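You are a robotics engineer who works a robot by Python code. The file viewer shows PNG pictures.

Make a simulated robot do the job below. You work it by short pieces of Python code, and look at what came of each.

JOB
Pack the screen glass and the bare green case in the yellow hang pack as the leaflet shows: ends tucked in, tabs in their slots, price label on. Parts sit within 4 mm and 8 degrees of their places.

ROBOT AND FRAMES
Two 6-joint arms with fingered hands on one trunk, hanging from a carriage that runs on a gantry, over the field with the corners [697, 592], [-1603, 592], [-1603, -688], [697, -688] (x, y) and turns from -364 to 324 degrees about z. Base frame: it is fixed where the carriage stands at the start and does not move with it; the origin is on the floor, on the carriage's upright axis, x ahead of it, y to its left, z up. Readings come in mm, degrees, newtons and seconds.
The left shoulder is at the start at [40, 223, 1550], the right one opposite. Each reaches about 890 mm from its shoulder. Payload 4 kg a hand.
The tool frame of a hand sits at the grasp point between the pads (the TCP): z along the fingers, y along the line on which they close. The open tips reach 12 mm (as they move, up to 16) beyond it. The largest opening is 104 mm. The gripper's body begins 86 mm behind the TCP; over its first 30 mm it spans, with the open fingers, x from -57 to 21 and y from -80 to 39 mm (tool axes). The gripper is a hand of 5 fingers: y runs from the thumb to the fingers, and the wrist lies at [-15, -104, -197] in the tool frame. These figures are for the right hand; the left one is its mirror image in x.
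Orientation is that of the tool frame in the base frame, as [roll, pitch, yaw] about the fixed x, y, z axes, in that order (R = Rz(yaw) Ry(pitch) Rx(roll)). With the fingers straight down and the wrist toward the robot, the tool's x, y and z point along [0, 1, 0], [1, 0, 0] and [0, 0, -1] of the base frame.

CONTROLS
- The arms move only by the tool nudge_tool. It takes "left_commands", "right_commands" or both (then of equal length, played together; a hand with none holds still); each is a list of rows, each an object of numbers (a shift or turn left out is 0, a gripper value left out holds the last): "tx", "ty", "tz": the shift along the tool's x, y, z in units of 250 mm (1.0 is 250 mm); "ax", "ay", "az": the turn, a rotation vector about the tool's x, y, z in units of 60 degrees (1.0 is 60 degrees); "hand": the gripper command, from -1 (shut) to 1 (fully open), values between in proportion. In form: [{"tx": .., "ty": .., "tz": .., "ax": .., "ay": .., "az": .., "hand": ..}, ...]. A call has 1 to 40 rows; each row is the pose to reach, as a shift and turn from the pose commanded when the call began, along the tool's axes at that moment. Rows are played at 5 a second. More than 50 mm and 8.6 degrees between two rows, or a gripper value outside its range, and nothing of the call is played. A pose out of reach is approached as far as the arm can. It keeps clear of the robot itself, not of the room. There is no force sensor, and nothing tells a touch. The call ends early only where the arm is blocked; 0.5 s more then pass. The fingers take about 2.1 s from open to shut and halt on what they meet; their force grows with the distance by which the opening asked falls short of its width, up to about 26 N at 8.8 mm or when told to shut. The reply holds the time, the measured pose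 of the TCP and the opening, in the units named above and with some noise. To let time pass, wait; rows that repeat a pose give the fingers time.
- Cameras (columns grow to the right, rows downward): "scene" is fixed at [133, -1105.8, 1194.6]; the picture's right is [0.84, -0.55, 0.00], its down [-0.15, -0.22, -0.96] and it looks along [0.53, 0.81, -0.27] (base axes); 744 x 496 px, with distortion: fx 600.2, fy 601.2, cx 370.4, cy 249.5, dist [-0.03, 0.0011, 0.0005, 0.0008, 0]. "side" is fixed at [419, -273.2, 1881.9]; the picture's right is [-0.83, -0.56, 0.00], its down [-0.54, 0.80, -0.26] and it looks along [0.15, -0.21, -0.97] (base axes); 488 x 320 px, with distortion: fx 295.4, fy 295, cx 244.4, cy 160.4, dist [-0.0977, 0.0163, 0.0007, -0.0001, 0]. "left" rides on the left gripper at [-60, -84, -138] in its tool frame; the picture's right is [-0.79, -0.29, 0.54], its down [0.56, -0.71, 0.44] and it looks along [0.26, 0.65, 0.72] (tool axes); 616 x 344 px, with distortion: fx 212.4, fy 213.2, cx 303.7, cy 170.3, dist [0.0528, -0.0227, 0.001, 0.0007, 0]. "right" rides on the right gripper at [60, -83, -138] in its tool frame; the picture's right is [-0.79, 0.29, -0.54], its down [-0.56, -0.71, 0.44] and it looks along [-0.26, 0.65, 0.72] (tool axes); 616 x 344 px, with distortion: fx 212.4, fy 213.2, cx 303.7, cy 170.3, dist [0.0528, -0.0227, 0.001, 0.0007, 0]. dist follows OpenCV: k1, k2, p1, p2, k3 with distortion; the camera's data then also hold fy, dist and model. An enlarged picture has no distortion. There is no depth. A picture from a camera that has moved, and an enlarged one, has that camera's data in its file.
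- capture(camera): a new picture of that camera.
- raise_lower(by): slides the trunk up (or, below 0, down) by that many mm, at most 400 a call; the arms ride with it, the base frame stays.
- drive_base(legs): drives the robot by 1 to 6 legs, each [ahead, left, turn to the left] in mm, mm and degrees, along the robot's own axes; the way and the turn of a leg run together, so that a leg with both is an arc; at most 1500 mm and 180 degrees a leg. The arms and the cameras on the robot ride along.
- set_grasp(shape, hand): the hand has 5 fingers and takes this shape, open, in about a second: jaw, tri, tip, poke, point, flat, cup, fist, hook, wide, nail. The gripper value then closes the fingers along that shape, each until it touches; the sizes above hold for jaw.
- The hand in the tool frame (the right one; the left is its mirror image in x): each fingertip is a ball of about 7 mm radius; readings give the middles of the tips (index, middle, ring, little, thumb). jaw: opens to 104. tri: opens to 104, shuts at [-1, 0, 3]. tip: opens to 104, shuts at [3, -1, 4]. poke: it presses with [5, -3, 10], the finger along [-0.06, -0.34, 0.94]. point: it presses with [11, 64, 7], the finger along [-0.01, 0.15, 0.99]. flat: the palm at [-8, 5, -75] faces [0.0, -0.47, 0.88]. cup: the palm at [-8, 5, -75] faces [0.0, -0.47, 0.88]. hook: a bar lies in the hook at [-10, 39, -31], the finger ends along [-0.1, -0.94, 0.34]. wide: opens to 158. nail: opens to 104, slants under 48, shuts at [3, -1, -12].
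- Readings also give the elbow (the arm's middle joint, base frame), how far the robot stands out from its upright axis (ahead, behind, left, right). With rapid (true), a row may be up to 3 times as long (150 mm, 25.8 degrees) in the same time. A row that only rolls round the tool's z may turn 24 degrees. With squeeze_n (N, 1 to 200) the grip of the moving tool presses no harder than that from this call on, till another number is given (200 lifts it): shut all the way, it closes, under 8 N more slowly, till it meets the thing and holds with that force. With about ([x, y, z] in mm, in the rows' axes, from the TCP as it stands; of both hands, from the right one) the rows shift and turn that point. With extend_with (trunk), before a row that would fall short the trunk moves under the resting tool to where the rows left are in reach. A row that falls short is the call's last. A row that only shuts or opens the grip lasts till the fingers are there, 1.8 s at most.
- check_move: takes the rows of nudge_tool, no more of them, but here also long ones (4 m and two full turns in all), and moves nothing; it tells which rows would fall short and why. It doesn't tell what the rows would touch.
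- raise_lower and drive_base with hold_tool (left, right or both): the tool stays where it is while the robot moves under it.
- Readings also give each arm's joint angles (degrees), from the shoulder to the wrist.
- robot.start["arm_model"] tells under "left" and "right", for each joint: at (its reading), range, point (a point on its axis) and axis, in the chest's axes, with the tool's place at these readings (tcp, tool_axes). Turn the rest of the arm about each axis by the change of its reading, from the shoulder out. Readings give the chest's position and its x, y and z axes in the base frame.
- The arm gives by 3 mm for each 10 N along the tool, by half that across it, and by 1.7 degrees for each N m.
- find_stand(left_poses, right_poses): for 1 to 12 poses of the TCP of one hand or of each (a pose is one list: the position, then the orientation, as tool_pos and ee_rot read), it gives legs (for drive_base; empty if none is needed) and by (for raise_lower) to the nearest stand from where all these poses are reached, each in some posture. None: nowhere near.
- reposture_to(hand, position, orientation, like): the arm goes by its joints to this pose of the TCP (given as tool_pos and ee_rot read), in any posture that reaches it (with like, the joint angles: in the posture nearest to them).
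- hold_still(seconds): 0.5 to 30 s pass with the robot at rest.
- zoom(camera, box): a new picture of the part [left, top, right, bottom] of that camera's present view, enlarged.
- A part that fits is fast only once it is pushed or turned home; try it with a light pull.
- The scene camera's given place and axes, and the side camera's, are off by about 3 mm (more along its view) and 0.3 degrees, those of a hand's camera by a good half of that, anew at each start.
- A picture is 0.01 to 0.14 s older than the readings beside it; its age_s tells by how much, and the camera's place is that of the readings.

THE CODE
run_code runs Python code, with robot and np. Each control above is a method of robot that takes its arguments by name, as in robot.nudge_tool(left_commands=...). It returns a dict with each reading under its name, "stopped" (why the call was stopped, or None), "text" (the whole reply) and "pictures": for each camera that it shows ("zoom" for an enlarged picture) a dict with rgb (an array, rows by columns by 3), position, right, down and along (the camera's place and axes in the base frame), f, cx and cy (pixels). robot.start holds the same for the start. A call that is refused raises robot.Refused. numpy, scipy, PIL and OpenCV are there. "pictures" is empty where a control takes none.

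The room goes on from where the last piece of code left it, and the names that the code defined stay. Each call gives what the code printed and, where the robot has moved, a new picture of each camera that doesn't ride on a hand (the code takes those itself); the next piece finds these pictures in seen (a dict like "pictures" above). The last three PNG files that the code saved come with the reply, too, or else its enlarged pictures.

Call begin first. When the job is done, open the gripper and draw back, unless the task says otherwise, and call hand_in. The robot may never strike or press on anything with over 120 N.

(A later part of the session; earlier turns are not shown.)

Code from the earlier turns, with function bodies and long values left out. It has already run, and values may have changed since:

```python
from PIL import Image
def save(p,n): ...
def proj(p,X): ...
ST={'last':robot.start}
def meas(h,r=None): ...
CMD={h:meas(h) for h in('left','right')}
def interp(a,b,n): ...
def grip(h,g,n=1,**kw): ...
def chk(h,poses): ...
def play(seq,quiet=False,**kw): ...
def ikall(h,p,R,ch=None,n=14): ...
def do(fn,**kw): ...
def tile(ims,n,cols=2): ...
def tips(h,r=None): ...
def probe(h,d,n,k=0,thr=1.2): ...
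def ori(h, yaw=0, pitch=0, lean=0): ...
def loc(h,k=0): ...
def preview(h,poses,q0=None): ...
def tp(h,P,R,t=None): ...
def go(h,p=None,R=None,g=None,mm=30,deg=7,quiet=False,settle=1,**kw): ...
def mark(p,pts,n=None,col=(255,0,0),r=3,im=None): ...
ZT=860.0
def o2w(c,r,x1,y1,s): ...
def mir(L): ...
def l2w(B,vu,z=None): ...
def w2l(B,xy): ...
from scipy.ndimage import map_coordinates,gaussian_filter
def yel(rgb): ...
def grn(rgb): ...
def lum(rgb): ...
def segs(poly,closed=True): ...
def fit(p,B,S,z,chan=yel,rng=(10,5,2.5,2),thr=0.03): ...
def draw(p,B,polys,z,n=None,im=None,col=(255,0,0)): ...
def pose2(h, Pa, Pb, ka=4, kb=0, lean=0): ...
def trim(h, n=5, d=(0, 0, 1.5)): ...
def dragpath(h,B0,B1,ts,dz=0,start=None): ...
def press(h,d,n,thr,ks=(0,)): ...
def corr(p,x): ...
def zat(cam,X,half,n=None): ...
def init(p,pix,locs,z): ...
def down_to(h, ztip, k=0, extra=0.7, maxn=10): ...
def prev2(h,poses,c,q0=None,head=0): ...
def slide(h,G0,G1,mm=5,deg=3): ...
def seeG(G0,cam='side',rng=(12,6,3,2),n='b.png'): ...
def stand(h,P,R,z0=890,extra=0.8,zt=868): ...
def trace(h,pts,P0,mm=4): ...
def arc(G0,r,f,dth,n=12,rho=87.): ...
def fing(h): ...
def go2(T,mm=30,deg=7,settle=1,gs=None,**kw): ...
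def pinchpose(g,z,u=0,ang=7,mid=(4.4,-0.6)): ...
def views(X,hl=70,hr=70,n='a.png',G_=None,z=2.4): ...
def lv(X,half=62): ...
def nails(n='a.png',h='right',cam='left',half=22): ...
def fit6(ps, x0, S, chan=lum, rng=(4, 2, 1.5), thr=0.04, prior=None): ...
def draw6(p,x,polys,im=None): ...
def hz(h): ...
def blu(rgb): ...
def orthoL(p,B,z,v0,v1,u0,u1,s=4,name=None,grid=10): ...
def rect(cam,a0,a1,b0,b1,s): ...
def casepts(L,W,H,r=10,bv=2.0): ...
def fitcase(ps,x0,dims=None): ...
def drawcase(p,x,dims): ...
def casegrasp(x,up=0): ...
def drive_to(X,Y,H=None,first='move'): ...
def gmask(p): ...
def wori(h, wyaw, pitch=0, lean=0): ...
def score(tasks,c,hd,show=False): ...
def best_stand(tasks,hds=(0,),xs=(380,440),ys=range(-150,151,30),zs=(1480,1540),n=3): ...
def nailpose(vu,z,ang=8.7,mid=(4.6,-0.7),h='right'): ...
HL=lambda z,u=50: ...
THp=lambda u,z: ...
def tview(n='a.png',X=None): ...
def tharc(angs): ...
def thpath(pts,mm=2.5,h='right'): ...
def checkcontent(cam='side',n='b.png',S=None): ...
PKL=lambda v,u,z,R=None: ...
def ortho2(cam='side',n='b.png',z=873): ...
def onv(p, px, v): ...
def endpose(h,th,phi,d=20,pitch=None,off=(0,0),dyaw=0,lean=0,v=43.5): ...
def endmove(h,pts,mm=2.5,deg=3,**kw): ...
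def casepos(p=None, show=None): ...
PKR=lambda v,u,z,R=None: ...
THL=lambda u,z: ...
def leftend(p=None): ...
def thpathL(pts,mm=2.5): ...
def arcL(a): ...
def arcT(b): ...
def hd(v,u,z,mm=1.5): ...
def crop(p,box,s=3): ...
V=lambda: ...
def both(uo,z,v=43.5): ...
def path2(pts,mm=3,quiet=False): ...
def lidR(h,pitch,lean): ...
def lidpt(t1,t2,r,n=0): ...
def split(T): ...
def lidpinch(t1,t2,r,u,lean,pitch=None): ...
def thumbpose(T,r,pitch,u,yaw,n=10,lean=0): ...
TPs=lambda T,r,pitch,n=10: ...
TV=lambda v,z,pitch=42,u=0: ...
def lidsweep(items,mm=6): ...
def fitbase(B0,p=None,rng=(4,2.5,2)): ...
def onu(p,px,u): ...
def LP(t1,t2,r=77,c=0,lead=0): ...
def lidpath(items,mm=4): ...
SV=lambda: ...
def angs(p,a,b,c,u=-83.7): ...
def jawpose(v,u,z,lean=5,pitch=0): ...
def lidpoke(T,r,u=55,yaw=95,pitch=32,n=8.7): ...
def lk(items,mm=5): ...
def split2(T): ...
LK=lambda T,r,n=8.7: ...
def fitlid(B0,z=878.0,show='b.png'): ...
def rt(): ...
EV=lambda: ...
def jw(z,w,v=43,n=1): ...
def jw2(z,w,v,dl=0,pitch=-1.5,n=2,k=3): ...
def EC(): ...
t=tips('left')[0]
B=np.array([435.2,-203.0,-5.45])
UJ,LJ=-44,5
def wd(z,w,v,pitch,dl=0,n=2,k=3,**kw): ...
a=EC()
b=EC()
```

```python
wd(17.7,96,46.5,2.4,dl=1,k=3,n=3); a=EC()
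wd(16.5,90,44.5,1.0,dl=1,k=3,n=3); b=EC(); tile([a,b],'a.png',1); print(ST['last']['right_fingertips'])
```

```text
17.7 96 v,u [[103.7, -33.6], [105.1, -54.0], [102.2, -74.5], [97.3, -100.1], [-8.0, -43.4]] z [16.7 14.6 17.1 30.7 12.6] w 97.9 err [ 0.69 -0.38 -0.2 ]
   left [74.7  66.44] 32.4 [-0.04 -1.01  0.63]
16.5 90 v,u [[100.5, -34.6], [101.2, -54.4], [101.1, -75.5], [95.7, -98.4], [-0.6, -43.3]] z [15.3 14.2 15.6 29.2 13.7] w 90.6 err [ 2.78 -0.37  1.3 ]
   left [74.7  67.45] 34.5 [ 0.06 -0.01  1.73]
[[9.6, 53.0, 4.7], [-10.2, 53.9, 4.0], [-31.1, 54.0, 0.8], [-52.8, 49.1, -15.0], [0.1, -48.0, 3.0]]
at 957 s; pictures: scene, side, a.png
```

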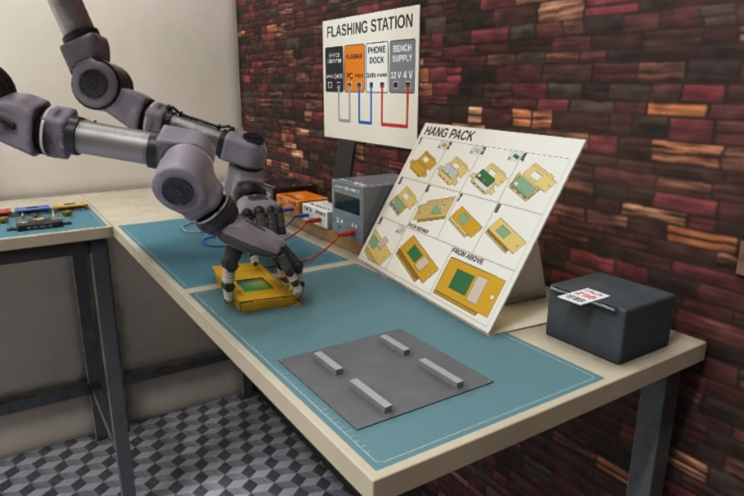

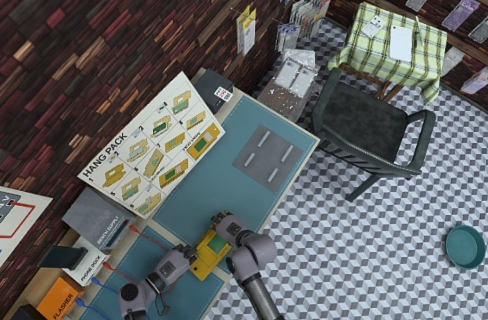

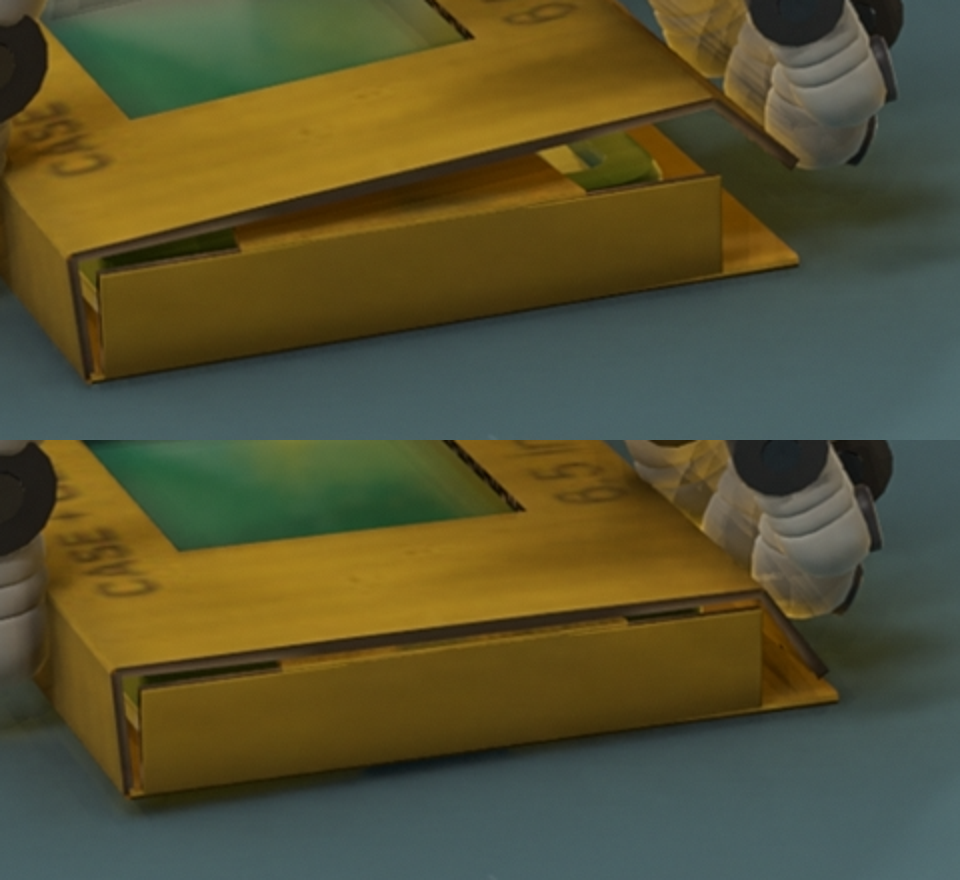

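```python
wd(17,101,47.5,2,k=2,n=1); wd(18,112,50,2.4,k=2,n=2)
p=EV(); Image.fromarray(EC()).save('a.png')
Bc=fitlid(B,z=881.5)
```

```text
17 101 v,u [[104.7, -32.0], [106.9, -53.0], [106.0, -74.6], [97.3, -98.3], [-7.0, -43.7]] z [16.4 14.7 14.6 29.  11.7] w 98.7 err [-0.21  0.71 -0.4 ]
   left [74.58 66.63] 32.9 [-0.14 -0.81  0.13]
18 112 v,u [[110.0, -34.6], [112.2, -54.9], [111.3, -77.8], [106.4, -101.6], [-14.7, -44.1]] z [19.1 18.6 19.7 36.7 16.6] w 110.3 err [-0.59 -0.95  0.3 ]
   left [74.92 66.78] 32.8 [-0.14 -0.91  0.33]
fit [ 439.9  -203.93   -7.15] n 99 of 149 med 0.16
at 959 s; pictures: scene, side, a.png, b.png
```

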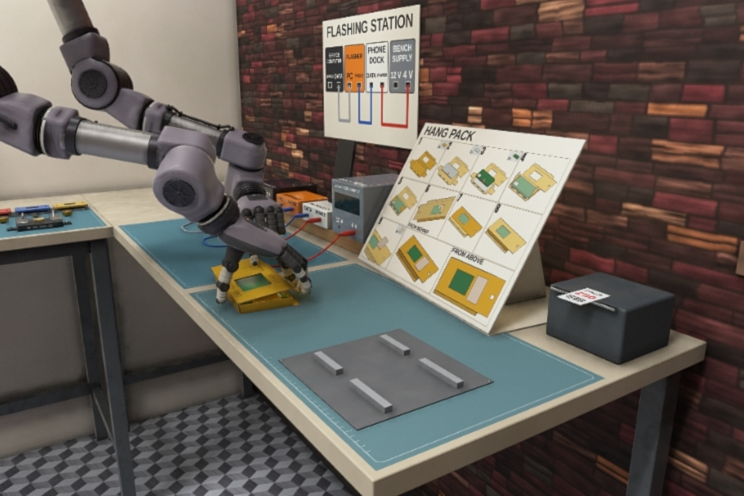

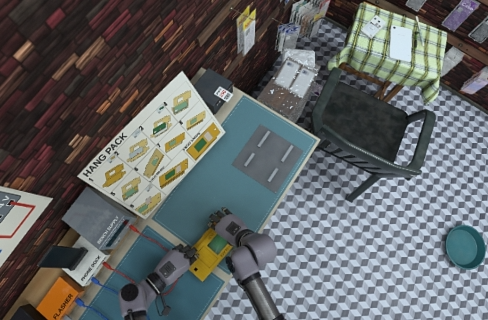

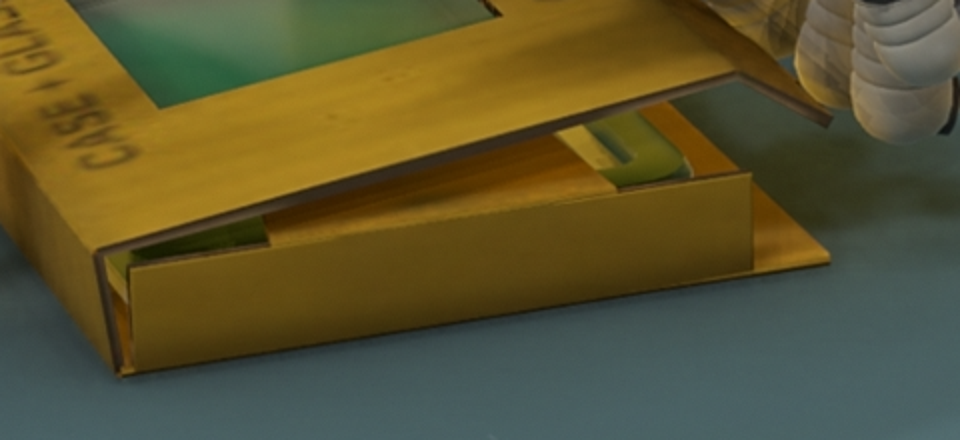

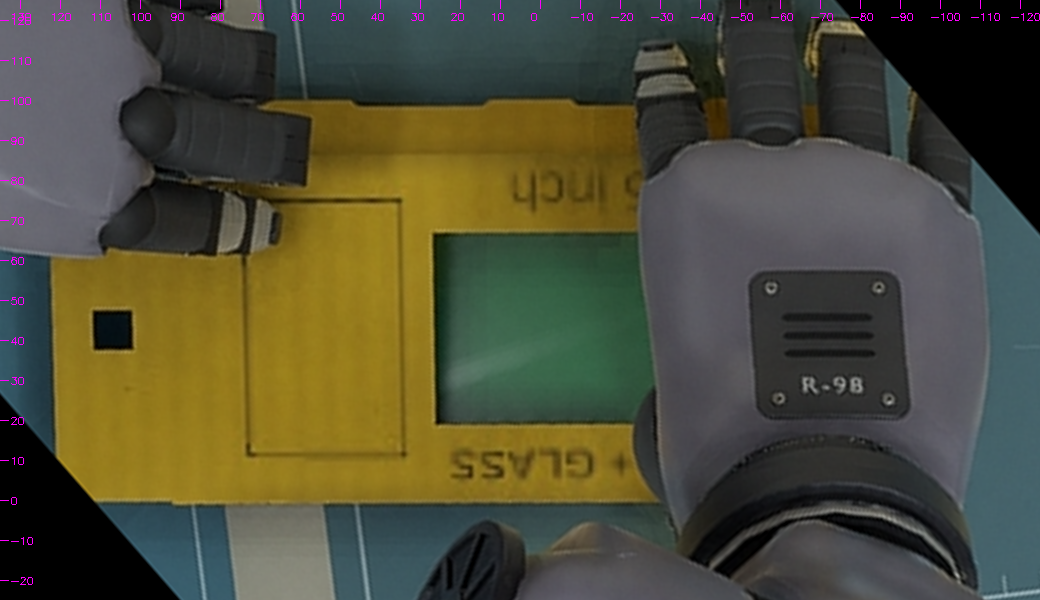

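```python
B=np.array([439.9,-201.7,-7.15])
wd(18.7,110,48.3,4.2,k=2,n=1)
wd(18.7,100,48,4.2,k=1,n=3); a=EC()
wd(18.7,95,46,4.0,dl=2.5,k=3,n=2); b=EC(); tile([a,b],'a.png',1); print(ST['last']['right_fingertips'])
```

```text
18.7 110 v,u [[111.1, -33.5], [110.6, -54.3], [110.6, -75.7], [103.3, -100.5], [-13.7, -42.9]] z [21.1 18.7 19.6 36.3 12.3] w 106.3 err [ 0.45 -0.03 -1.6 ]
   left [68.59 67.23] 32.7 [ 0.06 -0.81  0.23]
18.7 100 v,u [[103.3, -32.7], [105.8, -53.3], [102.4, -74.5], [91.7, -98.0], [-9.5, -42.7]] z [19.4 18.2 20.5 30.4 13.6] w 96.6 err [-0.45  0.53  0.1 ]
   left [68.23 66.53] 32.9 [ 0.06 -1.31  0.03]
18.7 95 v,u [[100.1, -33.0], [101.2, -52.1], [100.8, -73.5], [91.9, -96.3], [-3.8, -42.1]] z [17.3 17.5 17.6 30.7 10.8] w 95.6 err [ 1.23  1.08 -0.6 ]
   left [69.07 66.33] 34.5 [ 0.86 -1.61 -0.87]
[[9.4, 52.8, 5.2], [-9.6, 54.0, 3.3], [-30.9, 53.6, 1.3], [-52.4, 45.6, -14.3], [0.2, -51.3, 4.0]]
at 964 s; pictures: scene, side, a.png
```

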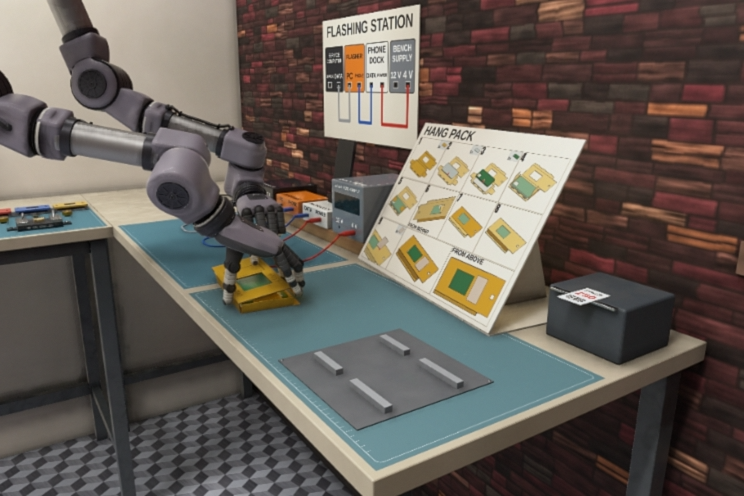

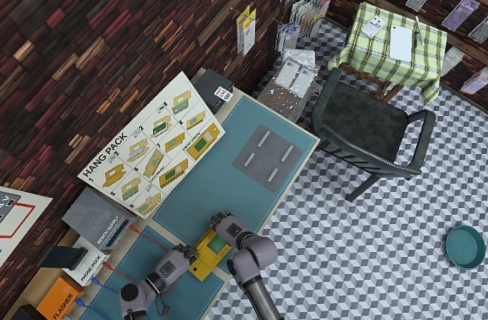

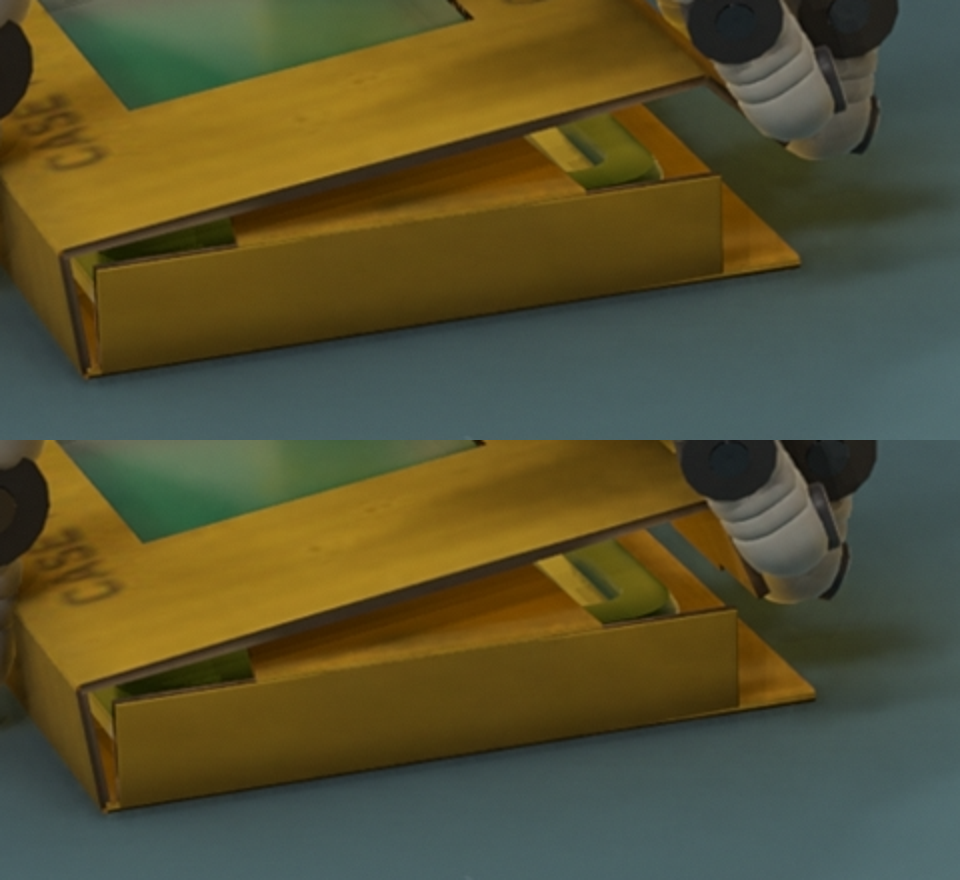

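```python
wd(18,90,44,2.8,dl=1.5,k=3,n=3); a=EC()
Image.fromarray(a).save('a.png'); print(ST['last']['right_fingertips'])
```

```text
18 90 v,u [[97.7, -33.8], [98.1, -53.9], [96.2, -74.4], [89.4, -97.5], [-5.8, -41.4]] z [14.9 15.3 16.  28.4  9.9] w 94.1 err [ 0.72  0.83 -1.2 ]
   left [66.42 66.87] 35.6 [-1.64 -0.91 -0.37]
[[9.4, 52.8, 5.2], [-10.6, 53.5, 3.1], [-31.0, 51.8, 0.5], [-52.9, 45.8, -14.2], [0.8, -50.7, 4.6]]
at 965 s; pictures: scene, side, a.png
```

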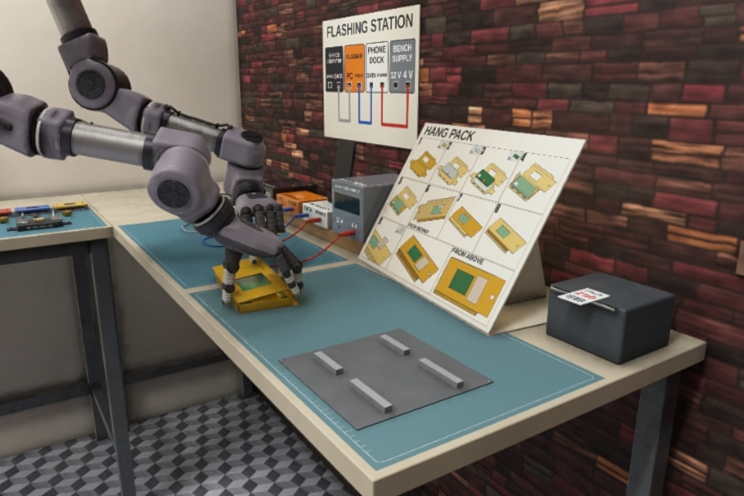

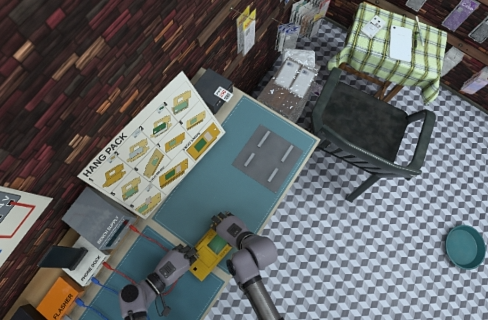

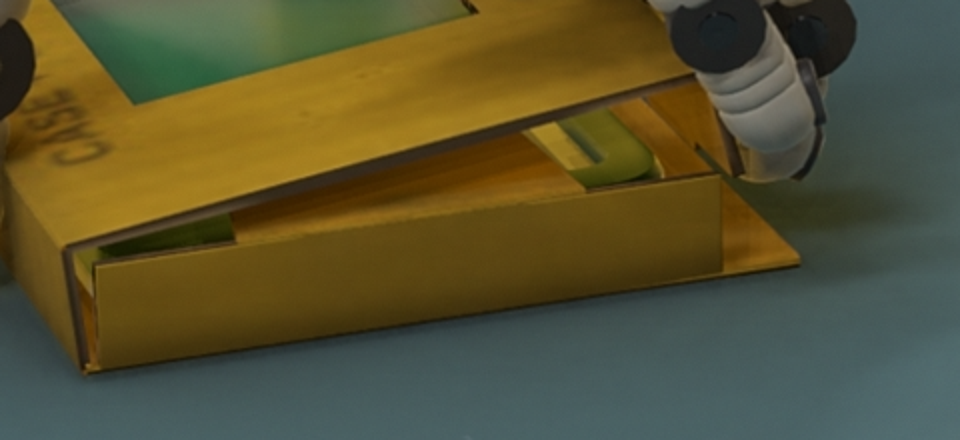

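```python
wd(20.5,90,44,4.6,dl=4,k=3,n=1); a=EC()
wd(20.5,85,43,4.6,dl=1,k=2,n=4); b=EC()
tile([a,b],'a.png',1); print(ST['last']['right_fingertips'])
```

```text
20.5 90 v,u [[95.9, -33.3], [97.5, -53.7], [96.4, -74.4], [88.4, -97.4], [-7.6, -42.3]] z [20.5 19.7 19.9 32.5 12.4] w 90.0 err [ 0.12  1.03 -0.8 ]
   left [68.55 66.73] 40.9 [ 0.46 -1.31  0.93]
20.5 85 v,u [[94.3, -32.3], [93.7, -53.0], [93.5, -73.2], [86.6, -97.4], [-6.5, -40.8]] z [21.3 19.  21.6 32.2 13.5] w 88.1 err [0.21 1.41 0.  ]
   left [67.19 67.17] 40.9 [-0.84 -0.71 -0.07]
[[10.4, 51.1, 4.1], [-10.4, 50.5, 4.4], [-30.3, 50.7, 0.0], [-53.4, 44.9, -13.2], [1.0, -49.9, 3.3]]
at 969 s; pictures: scene, side, a.png
```

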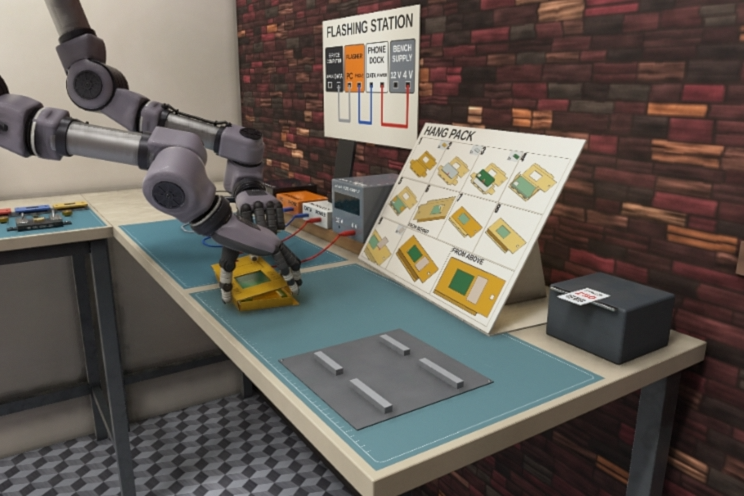

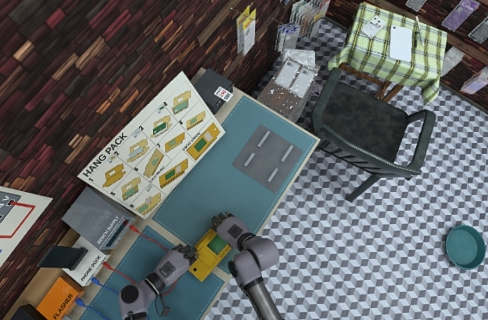

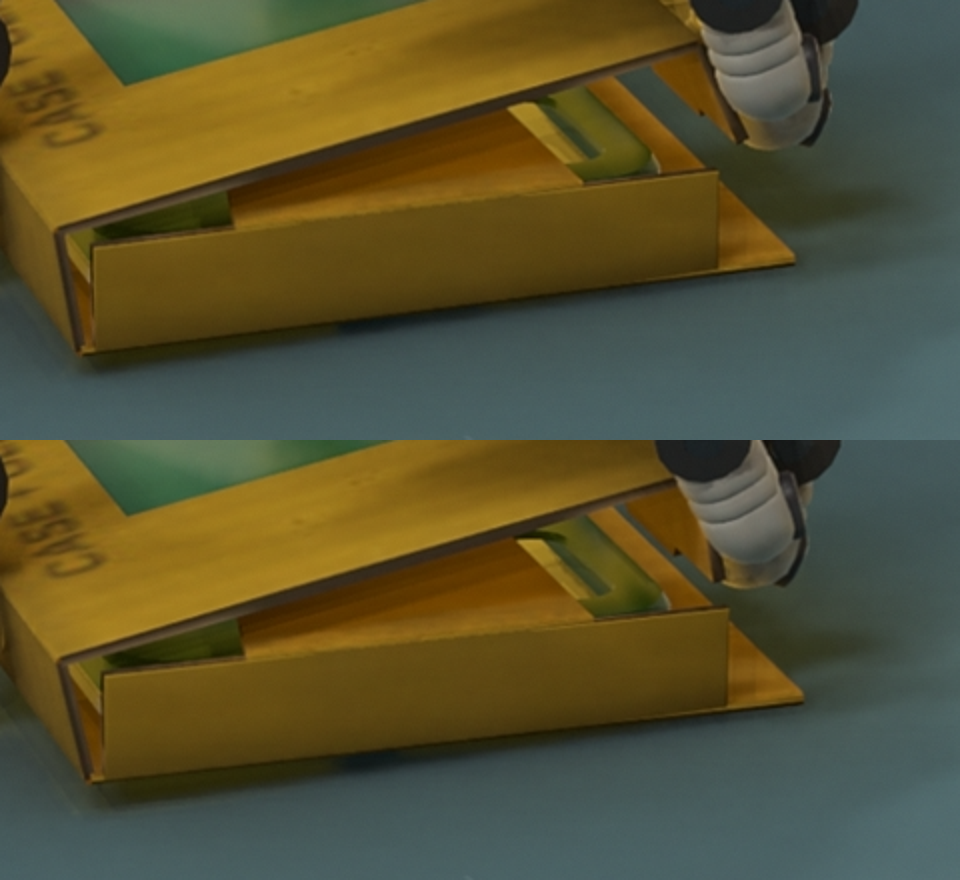

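```python
wd(18.7,80,42,5.6,dl=1,k=3,n=4); a=EC()
wd(18.7,75,40,5.6,dl=1,k=2,n=5); b=EC()
tile([a,b],'a.png',1); print(ST['last']['right_fingertips'])
```

```text
18.7 80 v,u [[90.8, -35.3], [91.1, -55.5], [90.2, -75.7], [83.1, -98.2], [-5.4, -44.2]] z [19.4 18.8 19.9 31.6 11. ] w 82.9 err [ 0.1  -1.41 -0.1 ]
   left [67.77 68.15] 42.6 [-0.14  0.19  0.63]
18.7 75 v,u [[88.4, -34.3], [86.1, -54.6], [86.2, -74.3], [80.9, -97.4], [-6.2, -44.0]] z [19.1 18.  19.8 30.5 10.6] w 77.9 err [-0.21 -0.46 -0.4 ]
   left [67.77 68.15] 42.6 [-0.14  0.19 -0.37]
[[10.3, 48.3, 4.6], [-10.1, 46.1, 3.7], [-29.5, 46.6, 0.3], [-51.6, 42.5, -12.8], [-0.2, -46.6, 3.4]]
at 973 s; pictures: scene, side, a.png
```

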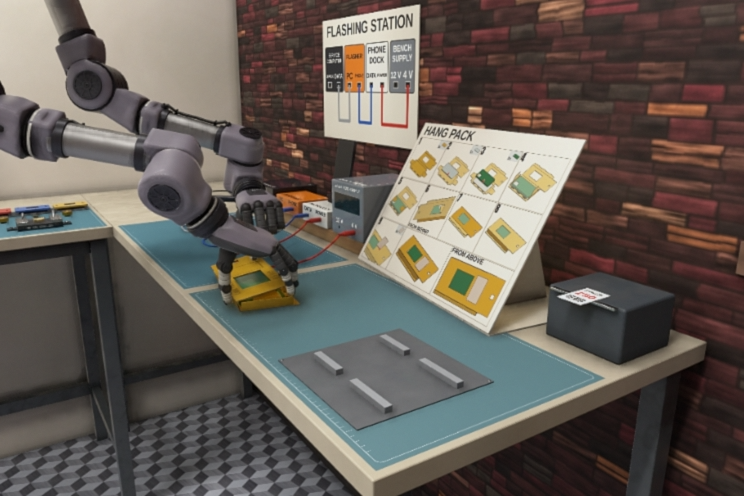

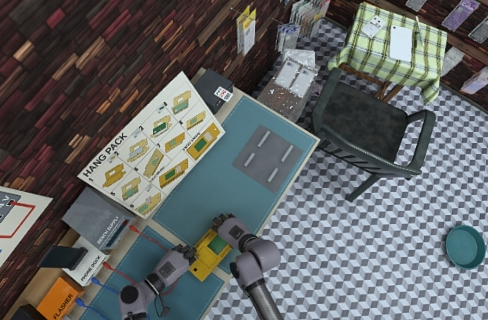

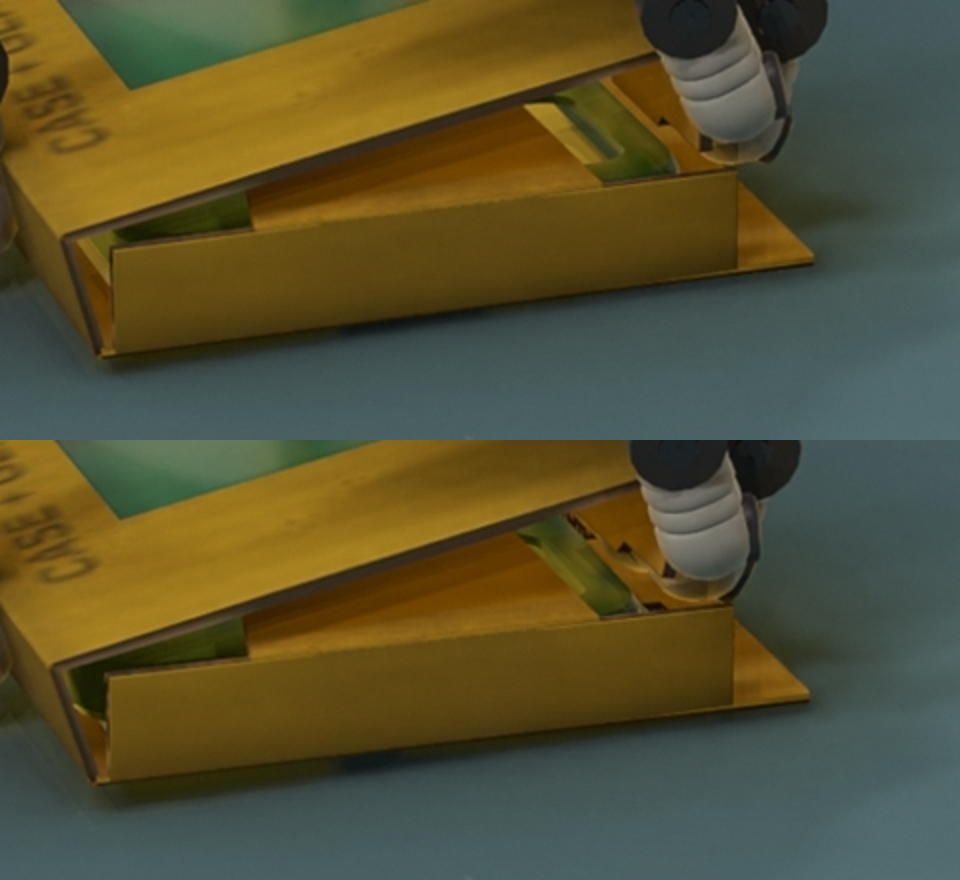

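```python
wd(21.8,75,40,9.8,dl=6,k=3,n=1); a=EC()
wd(21.8,70.5,38.5,9.8,dl=1,k=2,n=5); b=EC()
tile([a,b],'a.png',1); print(ST['last']['right_fingertips'])
```

```text
21.8 75 v,u [[87.6, -34.4], [86.4, -54.5], [86.4, -74.2], [78.8, -97.6], [-5.2, -43.8]] z [27.1 25.5 27.2 37.  11.6] w 77.4 err [ 0.19 -0.36  0.7 ]
   left [67.23 68.38] 49.6 [-0.64  0.49  0.63]
21.8 70.5 v,u [[84.3, -34.5], [82.9, -53.6], [82.5, -75.0], [75.0, -96.7], [-6.1, -43.1]] z [27.9 25.  26.9 35.6 12. ] w 73.8 err [-0.42 -0.35  0.  ]
   left [67.26 68.18] 50.4 [-0.64  0.29  0.43]
[[10.2, 46.5, 2.4], [-9.1, 44.8, 3.3], [-30.2, 44.9, -0.5], [-51.0, 39.2, -12.2], [0.6, -45.2, 2.5]]
at 977 s; pictures: scene, side, a.png
```

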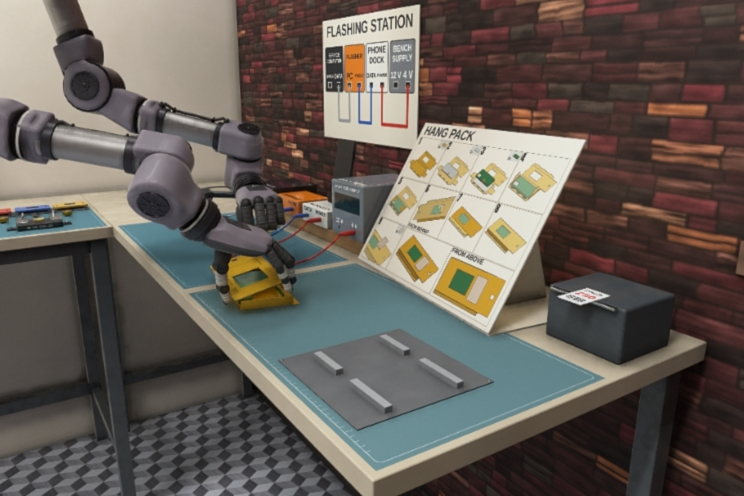

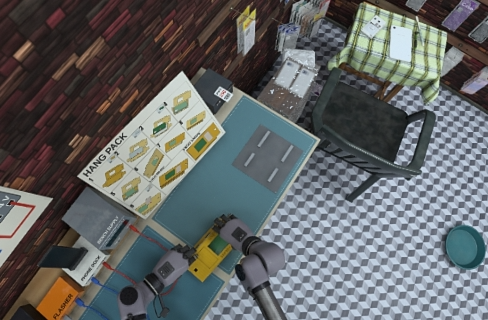

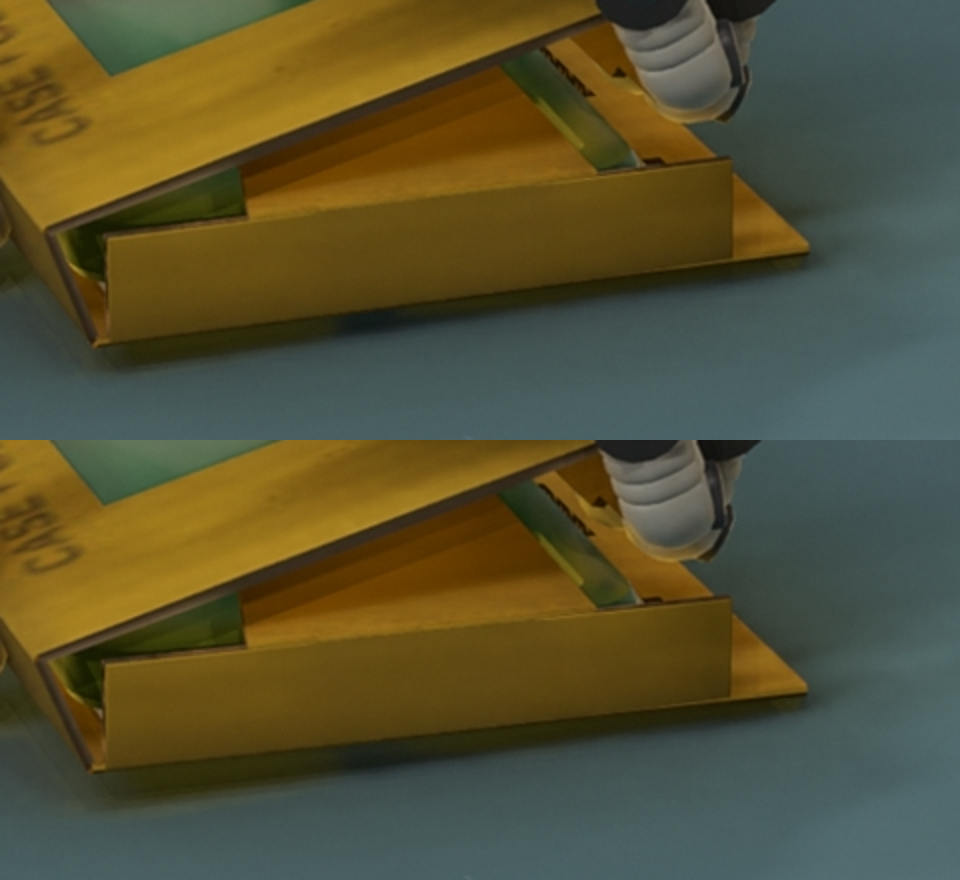

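```python
wd(19.5,77,40,8.5,k=3,n=2); wd(19,85,42,8.3,k=2,n=2); wd(19,92,44,8.3,k=2,n=2); wd(20,108,46,8.3,k=2,n=2)
a=EC()
go('right',*jawpose(46,UJ,70,LJ+3,8),mm=10,quiet=True)
go('right',*jawpose(46,UJ-90,150,LJ+10,8),quiet=True)
b=EC(); tile([a,b],'c.png',1)
def split2(T):
    t1=min(60+(T-135)*0.45,82); return t1,T-t1
LK=lambda T,r,n=8.7: lidpoke(T,r,u=68,yaw=102,pitch=float(np.interp(T,[130,162],[42,31])),n=n)
lk([(158,69),(150,70),(142,72),(134,75),(126,80),(124,95,20)],mm=5)
go('left',CMD['left'][0]+[10,70,40],quiet=True)
p=SV(); save(p,'a.png')
ps=zat('side',l2w(B,(45,0),863),170); orthoL(ps,B,862,-25,105,-125,125,s=4,name='b.png');
```

```text
19.5 77 v,u [[88.3, -34.3], [87.0, -53.9], [86.6, -74.3], [78.3, -96.4], [-7.6, -43.2]] z [24.9 21.2 23.4 32.6 10.6] w 76.9 err [-0.11  0.14  0.1 ]
   left [67.36 68.2 ] 50.4 [-0.54  0.29  0.43]
19 85 v,u [[92.7, -33.6], [93.2, -54.3], [93.4, -74.0], [89.7, -98.1], [-7.0, -44.0]] z [23.6 22.8 24.5 37.   9.6] w 85.4 err [ 0.8  -0.31  0.7 ]
   left [67.36 68.2 ] 50.4 [-0.54  0.29  0.43]
19 92 v,u [[96.7, -35.9], [97.0, -55.3], [96.8, -77.3], [91.7, -100.9], [-9.0, -45.3]] z [23.  21.2 23.7 36.2  9. ] w 92.1 err [ 0.12 -1.87  0.3 ]
   left [67.16 68.17] 50.4 [-0.74  0.29  0.43]
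20 108 v,u [[102.4, -33.4], [106.7, -54.2], [106.9, -76.0], [98.0, -101.2], [-14.4, -44.0]] z [28.4 26.7 29.  42.5 12. ] w 101.4 err [-0.07 -0.22  1.7 ]
   left [67.26 68.18] 50.4 [-0.64  0.29  0.43]
left pos [ 480.4 -136.8  967.2] rpy [138.1  -0.2 -11.5] err [-0.63  0.53  0.97] [ 0.06 -0.22  0.5 ] w 0.3 q [  2.  -7.   0.  80.  74. -69. -94.]
[26.61 68.18] 103.97503030352516 [-5.4 -0.9  3.5]
at 989 s; pictures: scene, side, c.png, a.png, b.png
```

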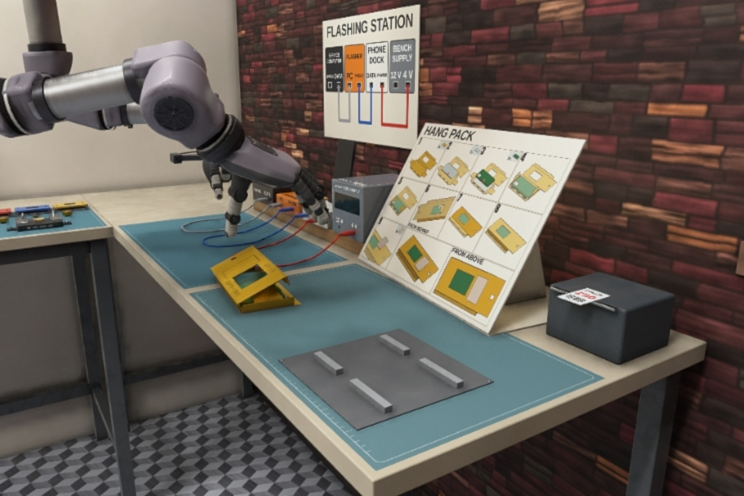

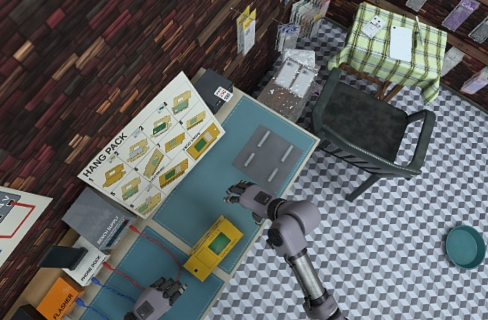

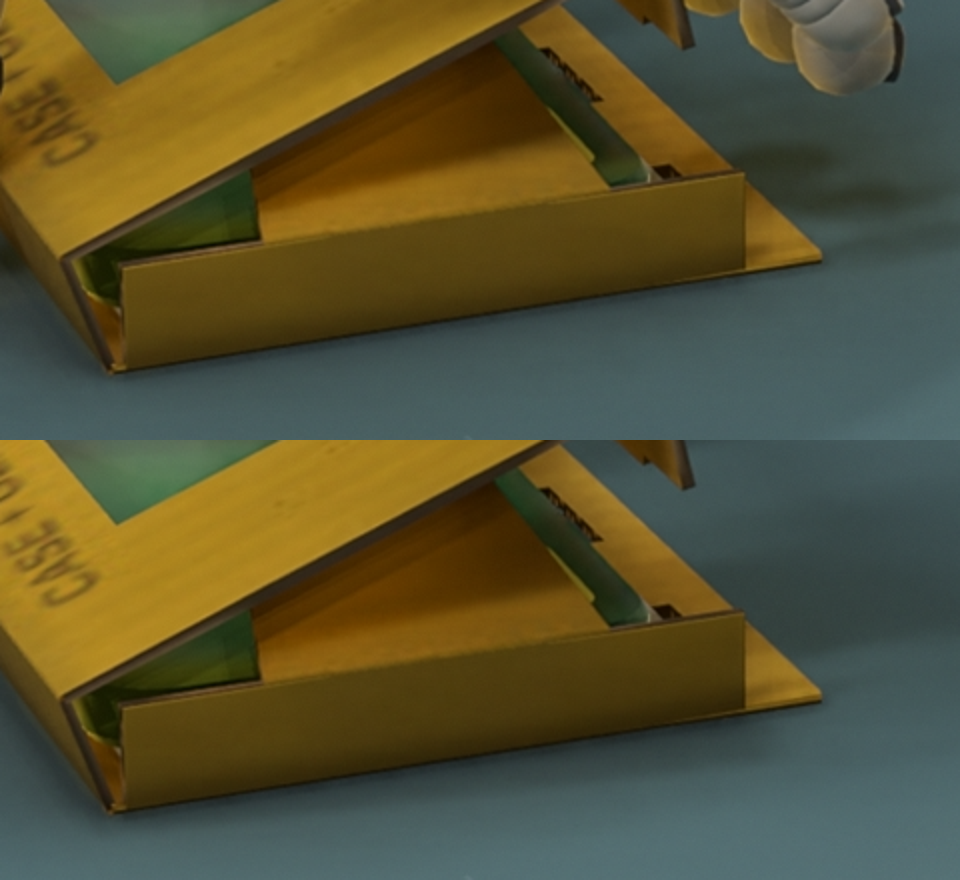

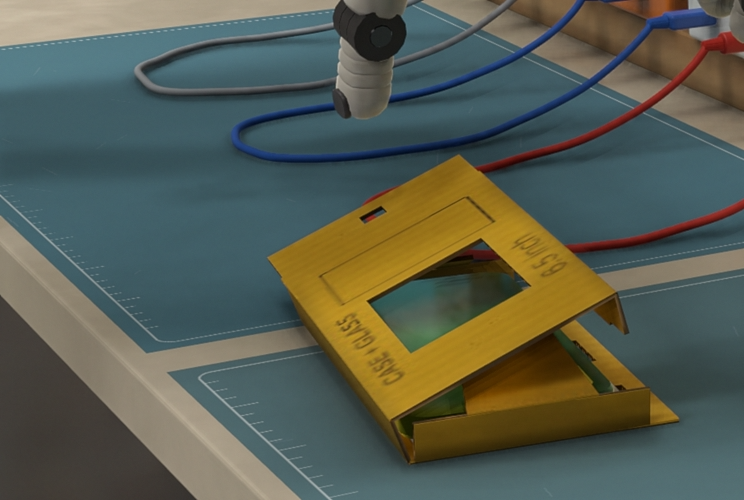

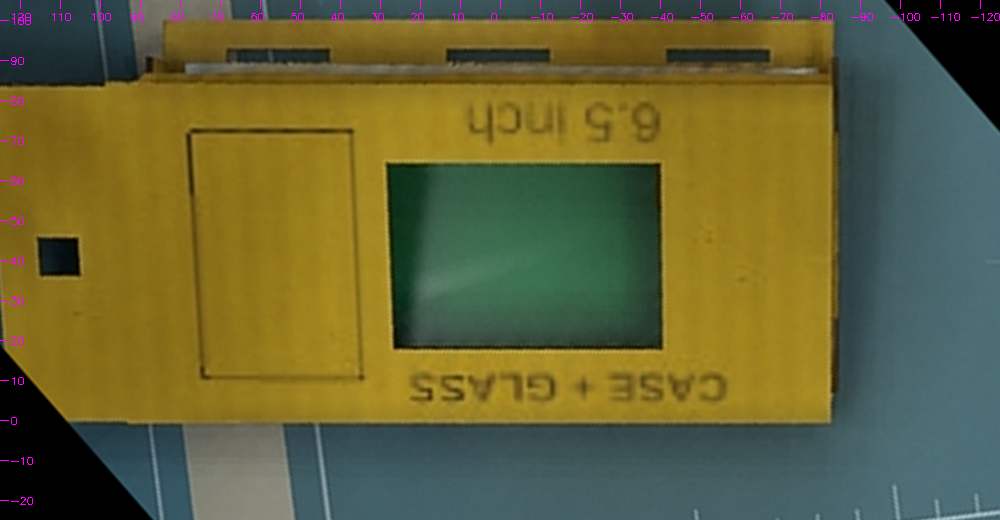

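```python
B=np.array([444.9,-201.6,-7.15])
ps=zat('side',l2w(B,(45,0),863),170); orthoL(ps,B,862,60,105,-100,100,s=5,name='b.png')
chk('right',[jawpose(15,-70,105,6,30)])
go('right',*jawpose(15,-70,105,6,30))
pr=zat('right',l2w(B,(70,-5),872),45,'c.png')
p=zat('scene',l2w(B,(55,-70),880),30); Image.fromarray(np.array(Image.fromarray(p['rgb'][130:410,120:620]).resize((1000,560),Image.BICUBIC))).save('a.png')
```

```text
every row is in reach
right fingertips at the last pose, as now bent (base frame): [[504.0, -269.0, 993.0], [504.0, -290.0, 992.0], [501.0, -311.0, 993.0], [485.0, -335.0, 1004.0], [399.0, -266.0, 934.0]]
right pos [ 450.2 -273.3  966. ] rpy [150.   -5.1  85.5] err [-0.87 -0.38  1.  ] [-0.08  0.14 -0.35] w 106.4 q [-11.  -0.   0.  98.  50. -34. -51.]
at 990 s; pictures: scene, side, b.png, c.png, a.png
```

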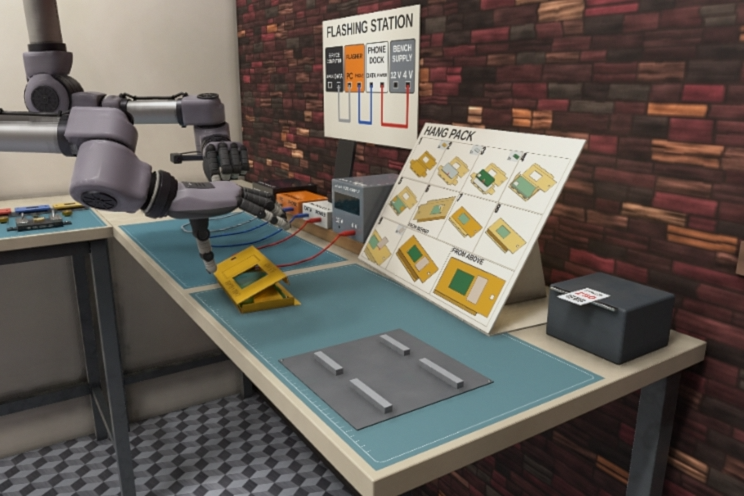

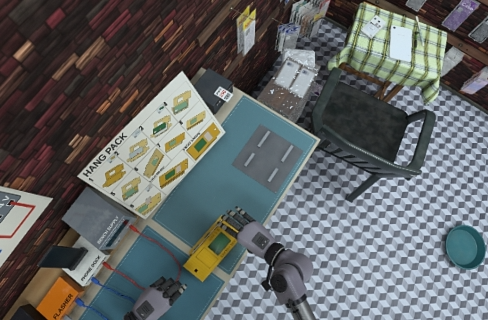

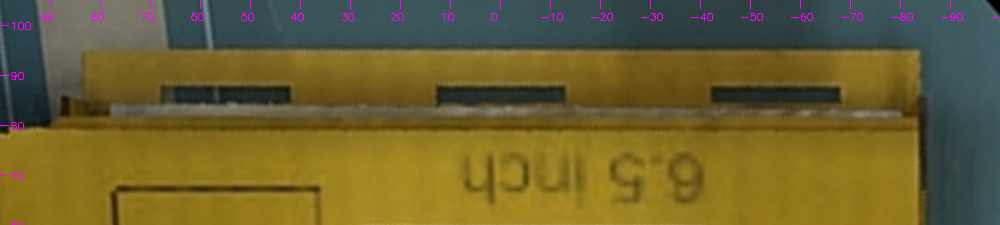

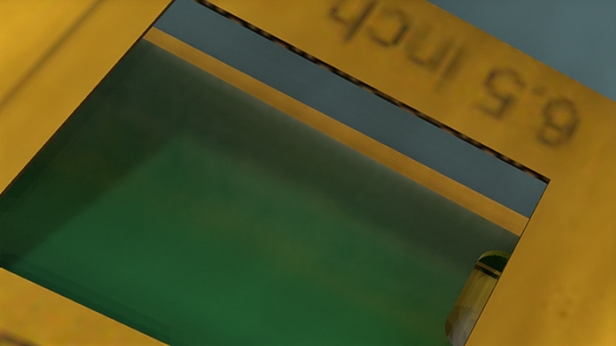

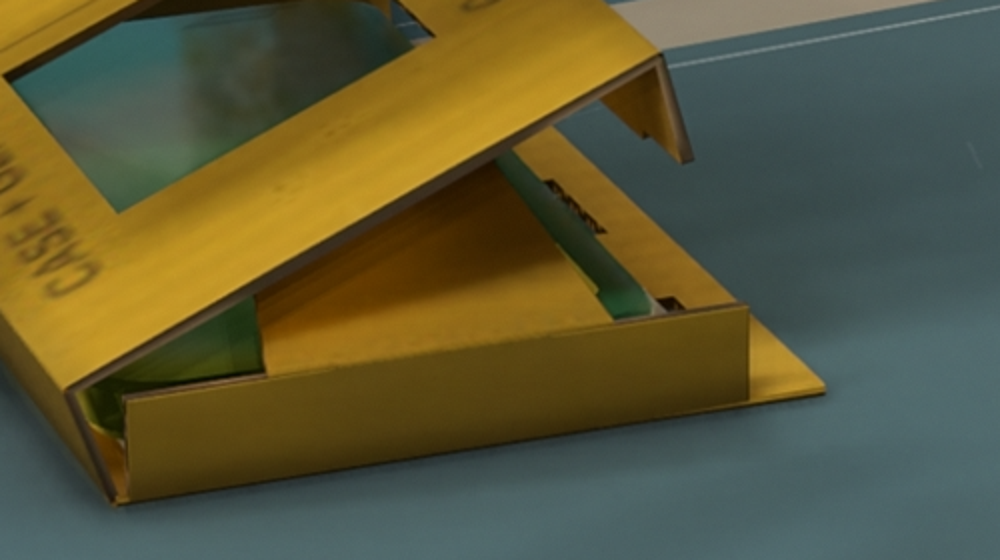

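```python
def caseedge(pr,us=(-38,-25,-10,5,20),show=None):
    # along v at the height of the case's top: where green ends (case) and where yellow ends (base's far edge, at its own height)
    out=[]
    for u in us:
        vs=np.arange(68,104,0.1); r=[]
        for z in (872.5,862.0):
            acc=0
            for du in (-2,-1,0,1,2):
                uv=proj(pr,l2w(B,np.stack([vs,np.full_like(vs,u+du)],1),z))
                c=np.stack([map_coordinates(pr['rgb'][...,k].astype(float),[uv[:,1],uv[:,0]],order=1) for k in range(3)],1); acc=acc+c/5
            y=acc[:,0]-acc[:,2]; r.append(gaussian_filter(y,2))
        g0=np.gradient(r[0]); m=(vs<88); a=vs[m][g0[m].argmax()]
        g1=np.gradient(r[1]); m=(vs>90)&(vs<100); b=vs[m][g1[m].argmin()]
        out.append((u,round(a,1),round(b,1),round(a-b+95.2,1)))
    print(out); return out
ce=caseedge(pr)
```

```text
[(-38, np.float64(79.7), np.float64(97.9), np.float64(77.0)), (-25, np.float64(80.0), np.float64(97.9), np.float64(77.3)), (-10, np.float64(80.4), np.float64(97.9), np.float64(77.7)), (5, np.float64(80.7), np.float64(97.9), np.float64(78.0)), (20, np.float64(81.0), np.float64(97.9), np.float64(78.3))]
at 990 s; pictures: none, as the robot has not moved
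```

```python
THw=np.array(loc('right',4)); print(THw)
TW=lambda v,u,z,pitch=15: tp('right',l2w(B,(v,u),ZT+z),lidR('right',pitch,14),THw)
r=chk('right',[TW(33,-27,70),TW(33,-27,21),TW(39,-27,21)])
def rth():
    t=tips('right')[4]; print('thumb',w2l(B,t),round(t[2]-ZT,1),loc('right',4),meas('right')[0]-CMD['right'][0])
if 'every row' in r['text']:
    go('right',*TW(33,-27,65),quiet=True); go('right',*TW(33,-27,28),mm=8,quiet=True); rth()
    for z in (24.5,23,21.8,20.8):
        go('right',*TW(33,-27,z),quiet=True); rth()
def EC2():
    p=zat('scene',l2w(B,(55,-70),880),30); return np.array(Image.fromarray(p['rgb'][100:410,120:620]).resize((1000,620),Image.BICUBIC))
Image.fromarray(EC2()).save('a.png')
```

```text
[ -0.1 -61.1   0.9]
every row is in reach
right fingertips at the last pose, as now bent (base frame): [[597.0, -237.0, 913.0], [597.0, -258.0, 908.0], [595.0, -279.0, 907.0], [583.0, -306.0, 917.0], [480.0, -233.0, 881.0]]
thumb [ 33.79 -25.63] 30.4 [ -0.1 -61.1   0.9] [0.9  0.73 2.32]
thumb [ 34.08 -26.04] 24.5 [ -0.1 -61.1   0.9] [ 1.2   0.33 -0.28]
thumb [ 32.03 -27.31] 24.3 [ -0.1 -61.1   0.9] [-1.   -0.67  1.02]
thumb [ 33.59 -27.49] 22.6 [ -0.1 -61.1   0.9] [ 0.5  -1.07  0.62]
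thumb [ 33.49 -27.51] 22.5 [ -0.1 -61.1   0.9] [ 0.4  -1.07  1.52]
at 995 s; pictures: scene, side, a.png
```

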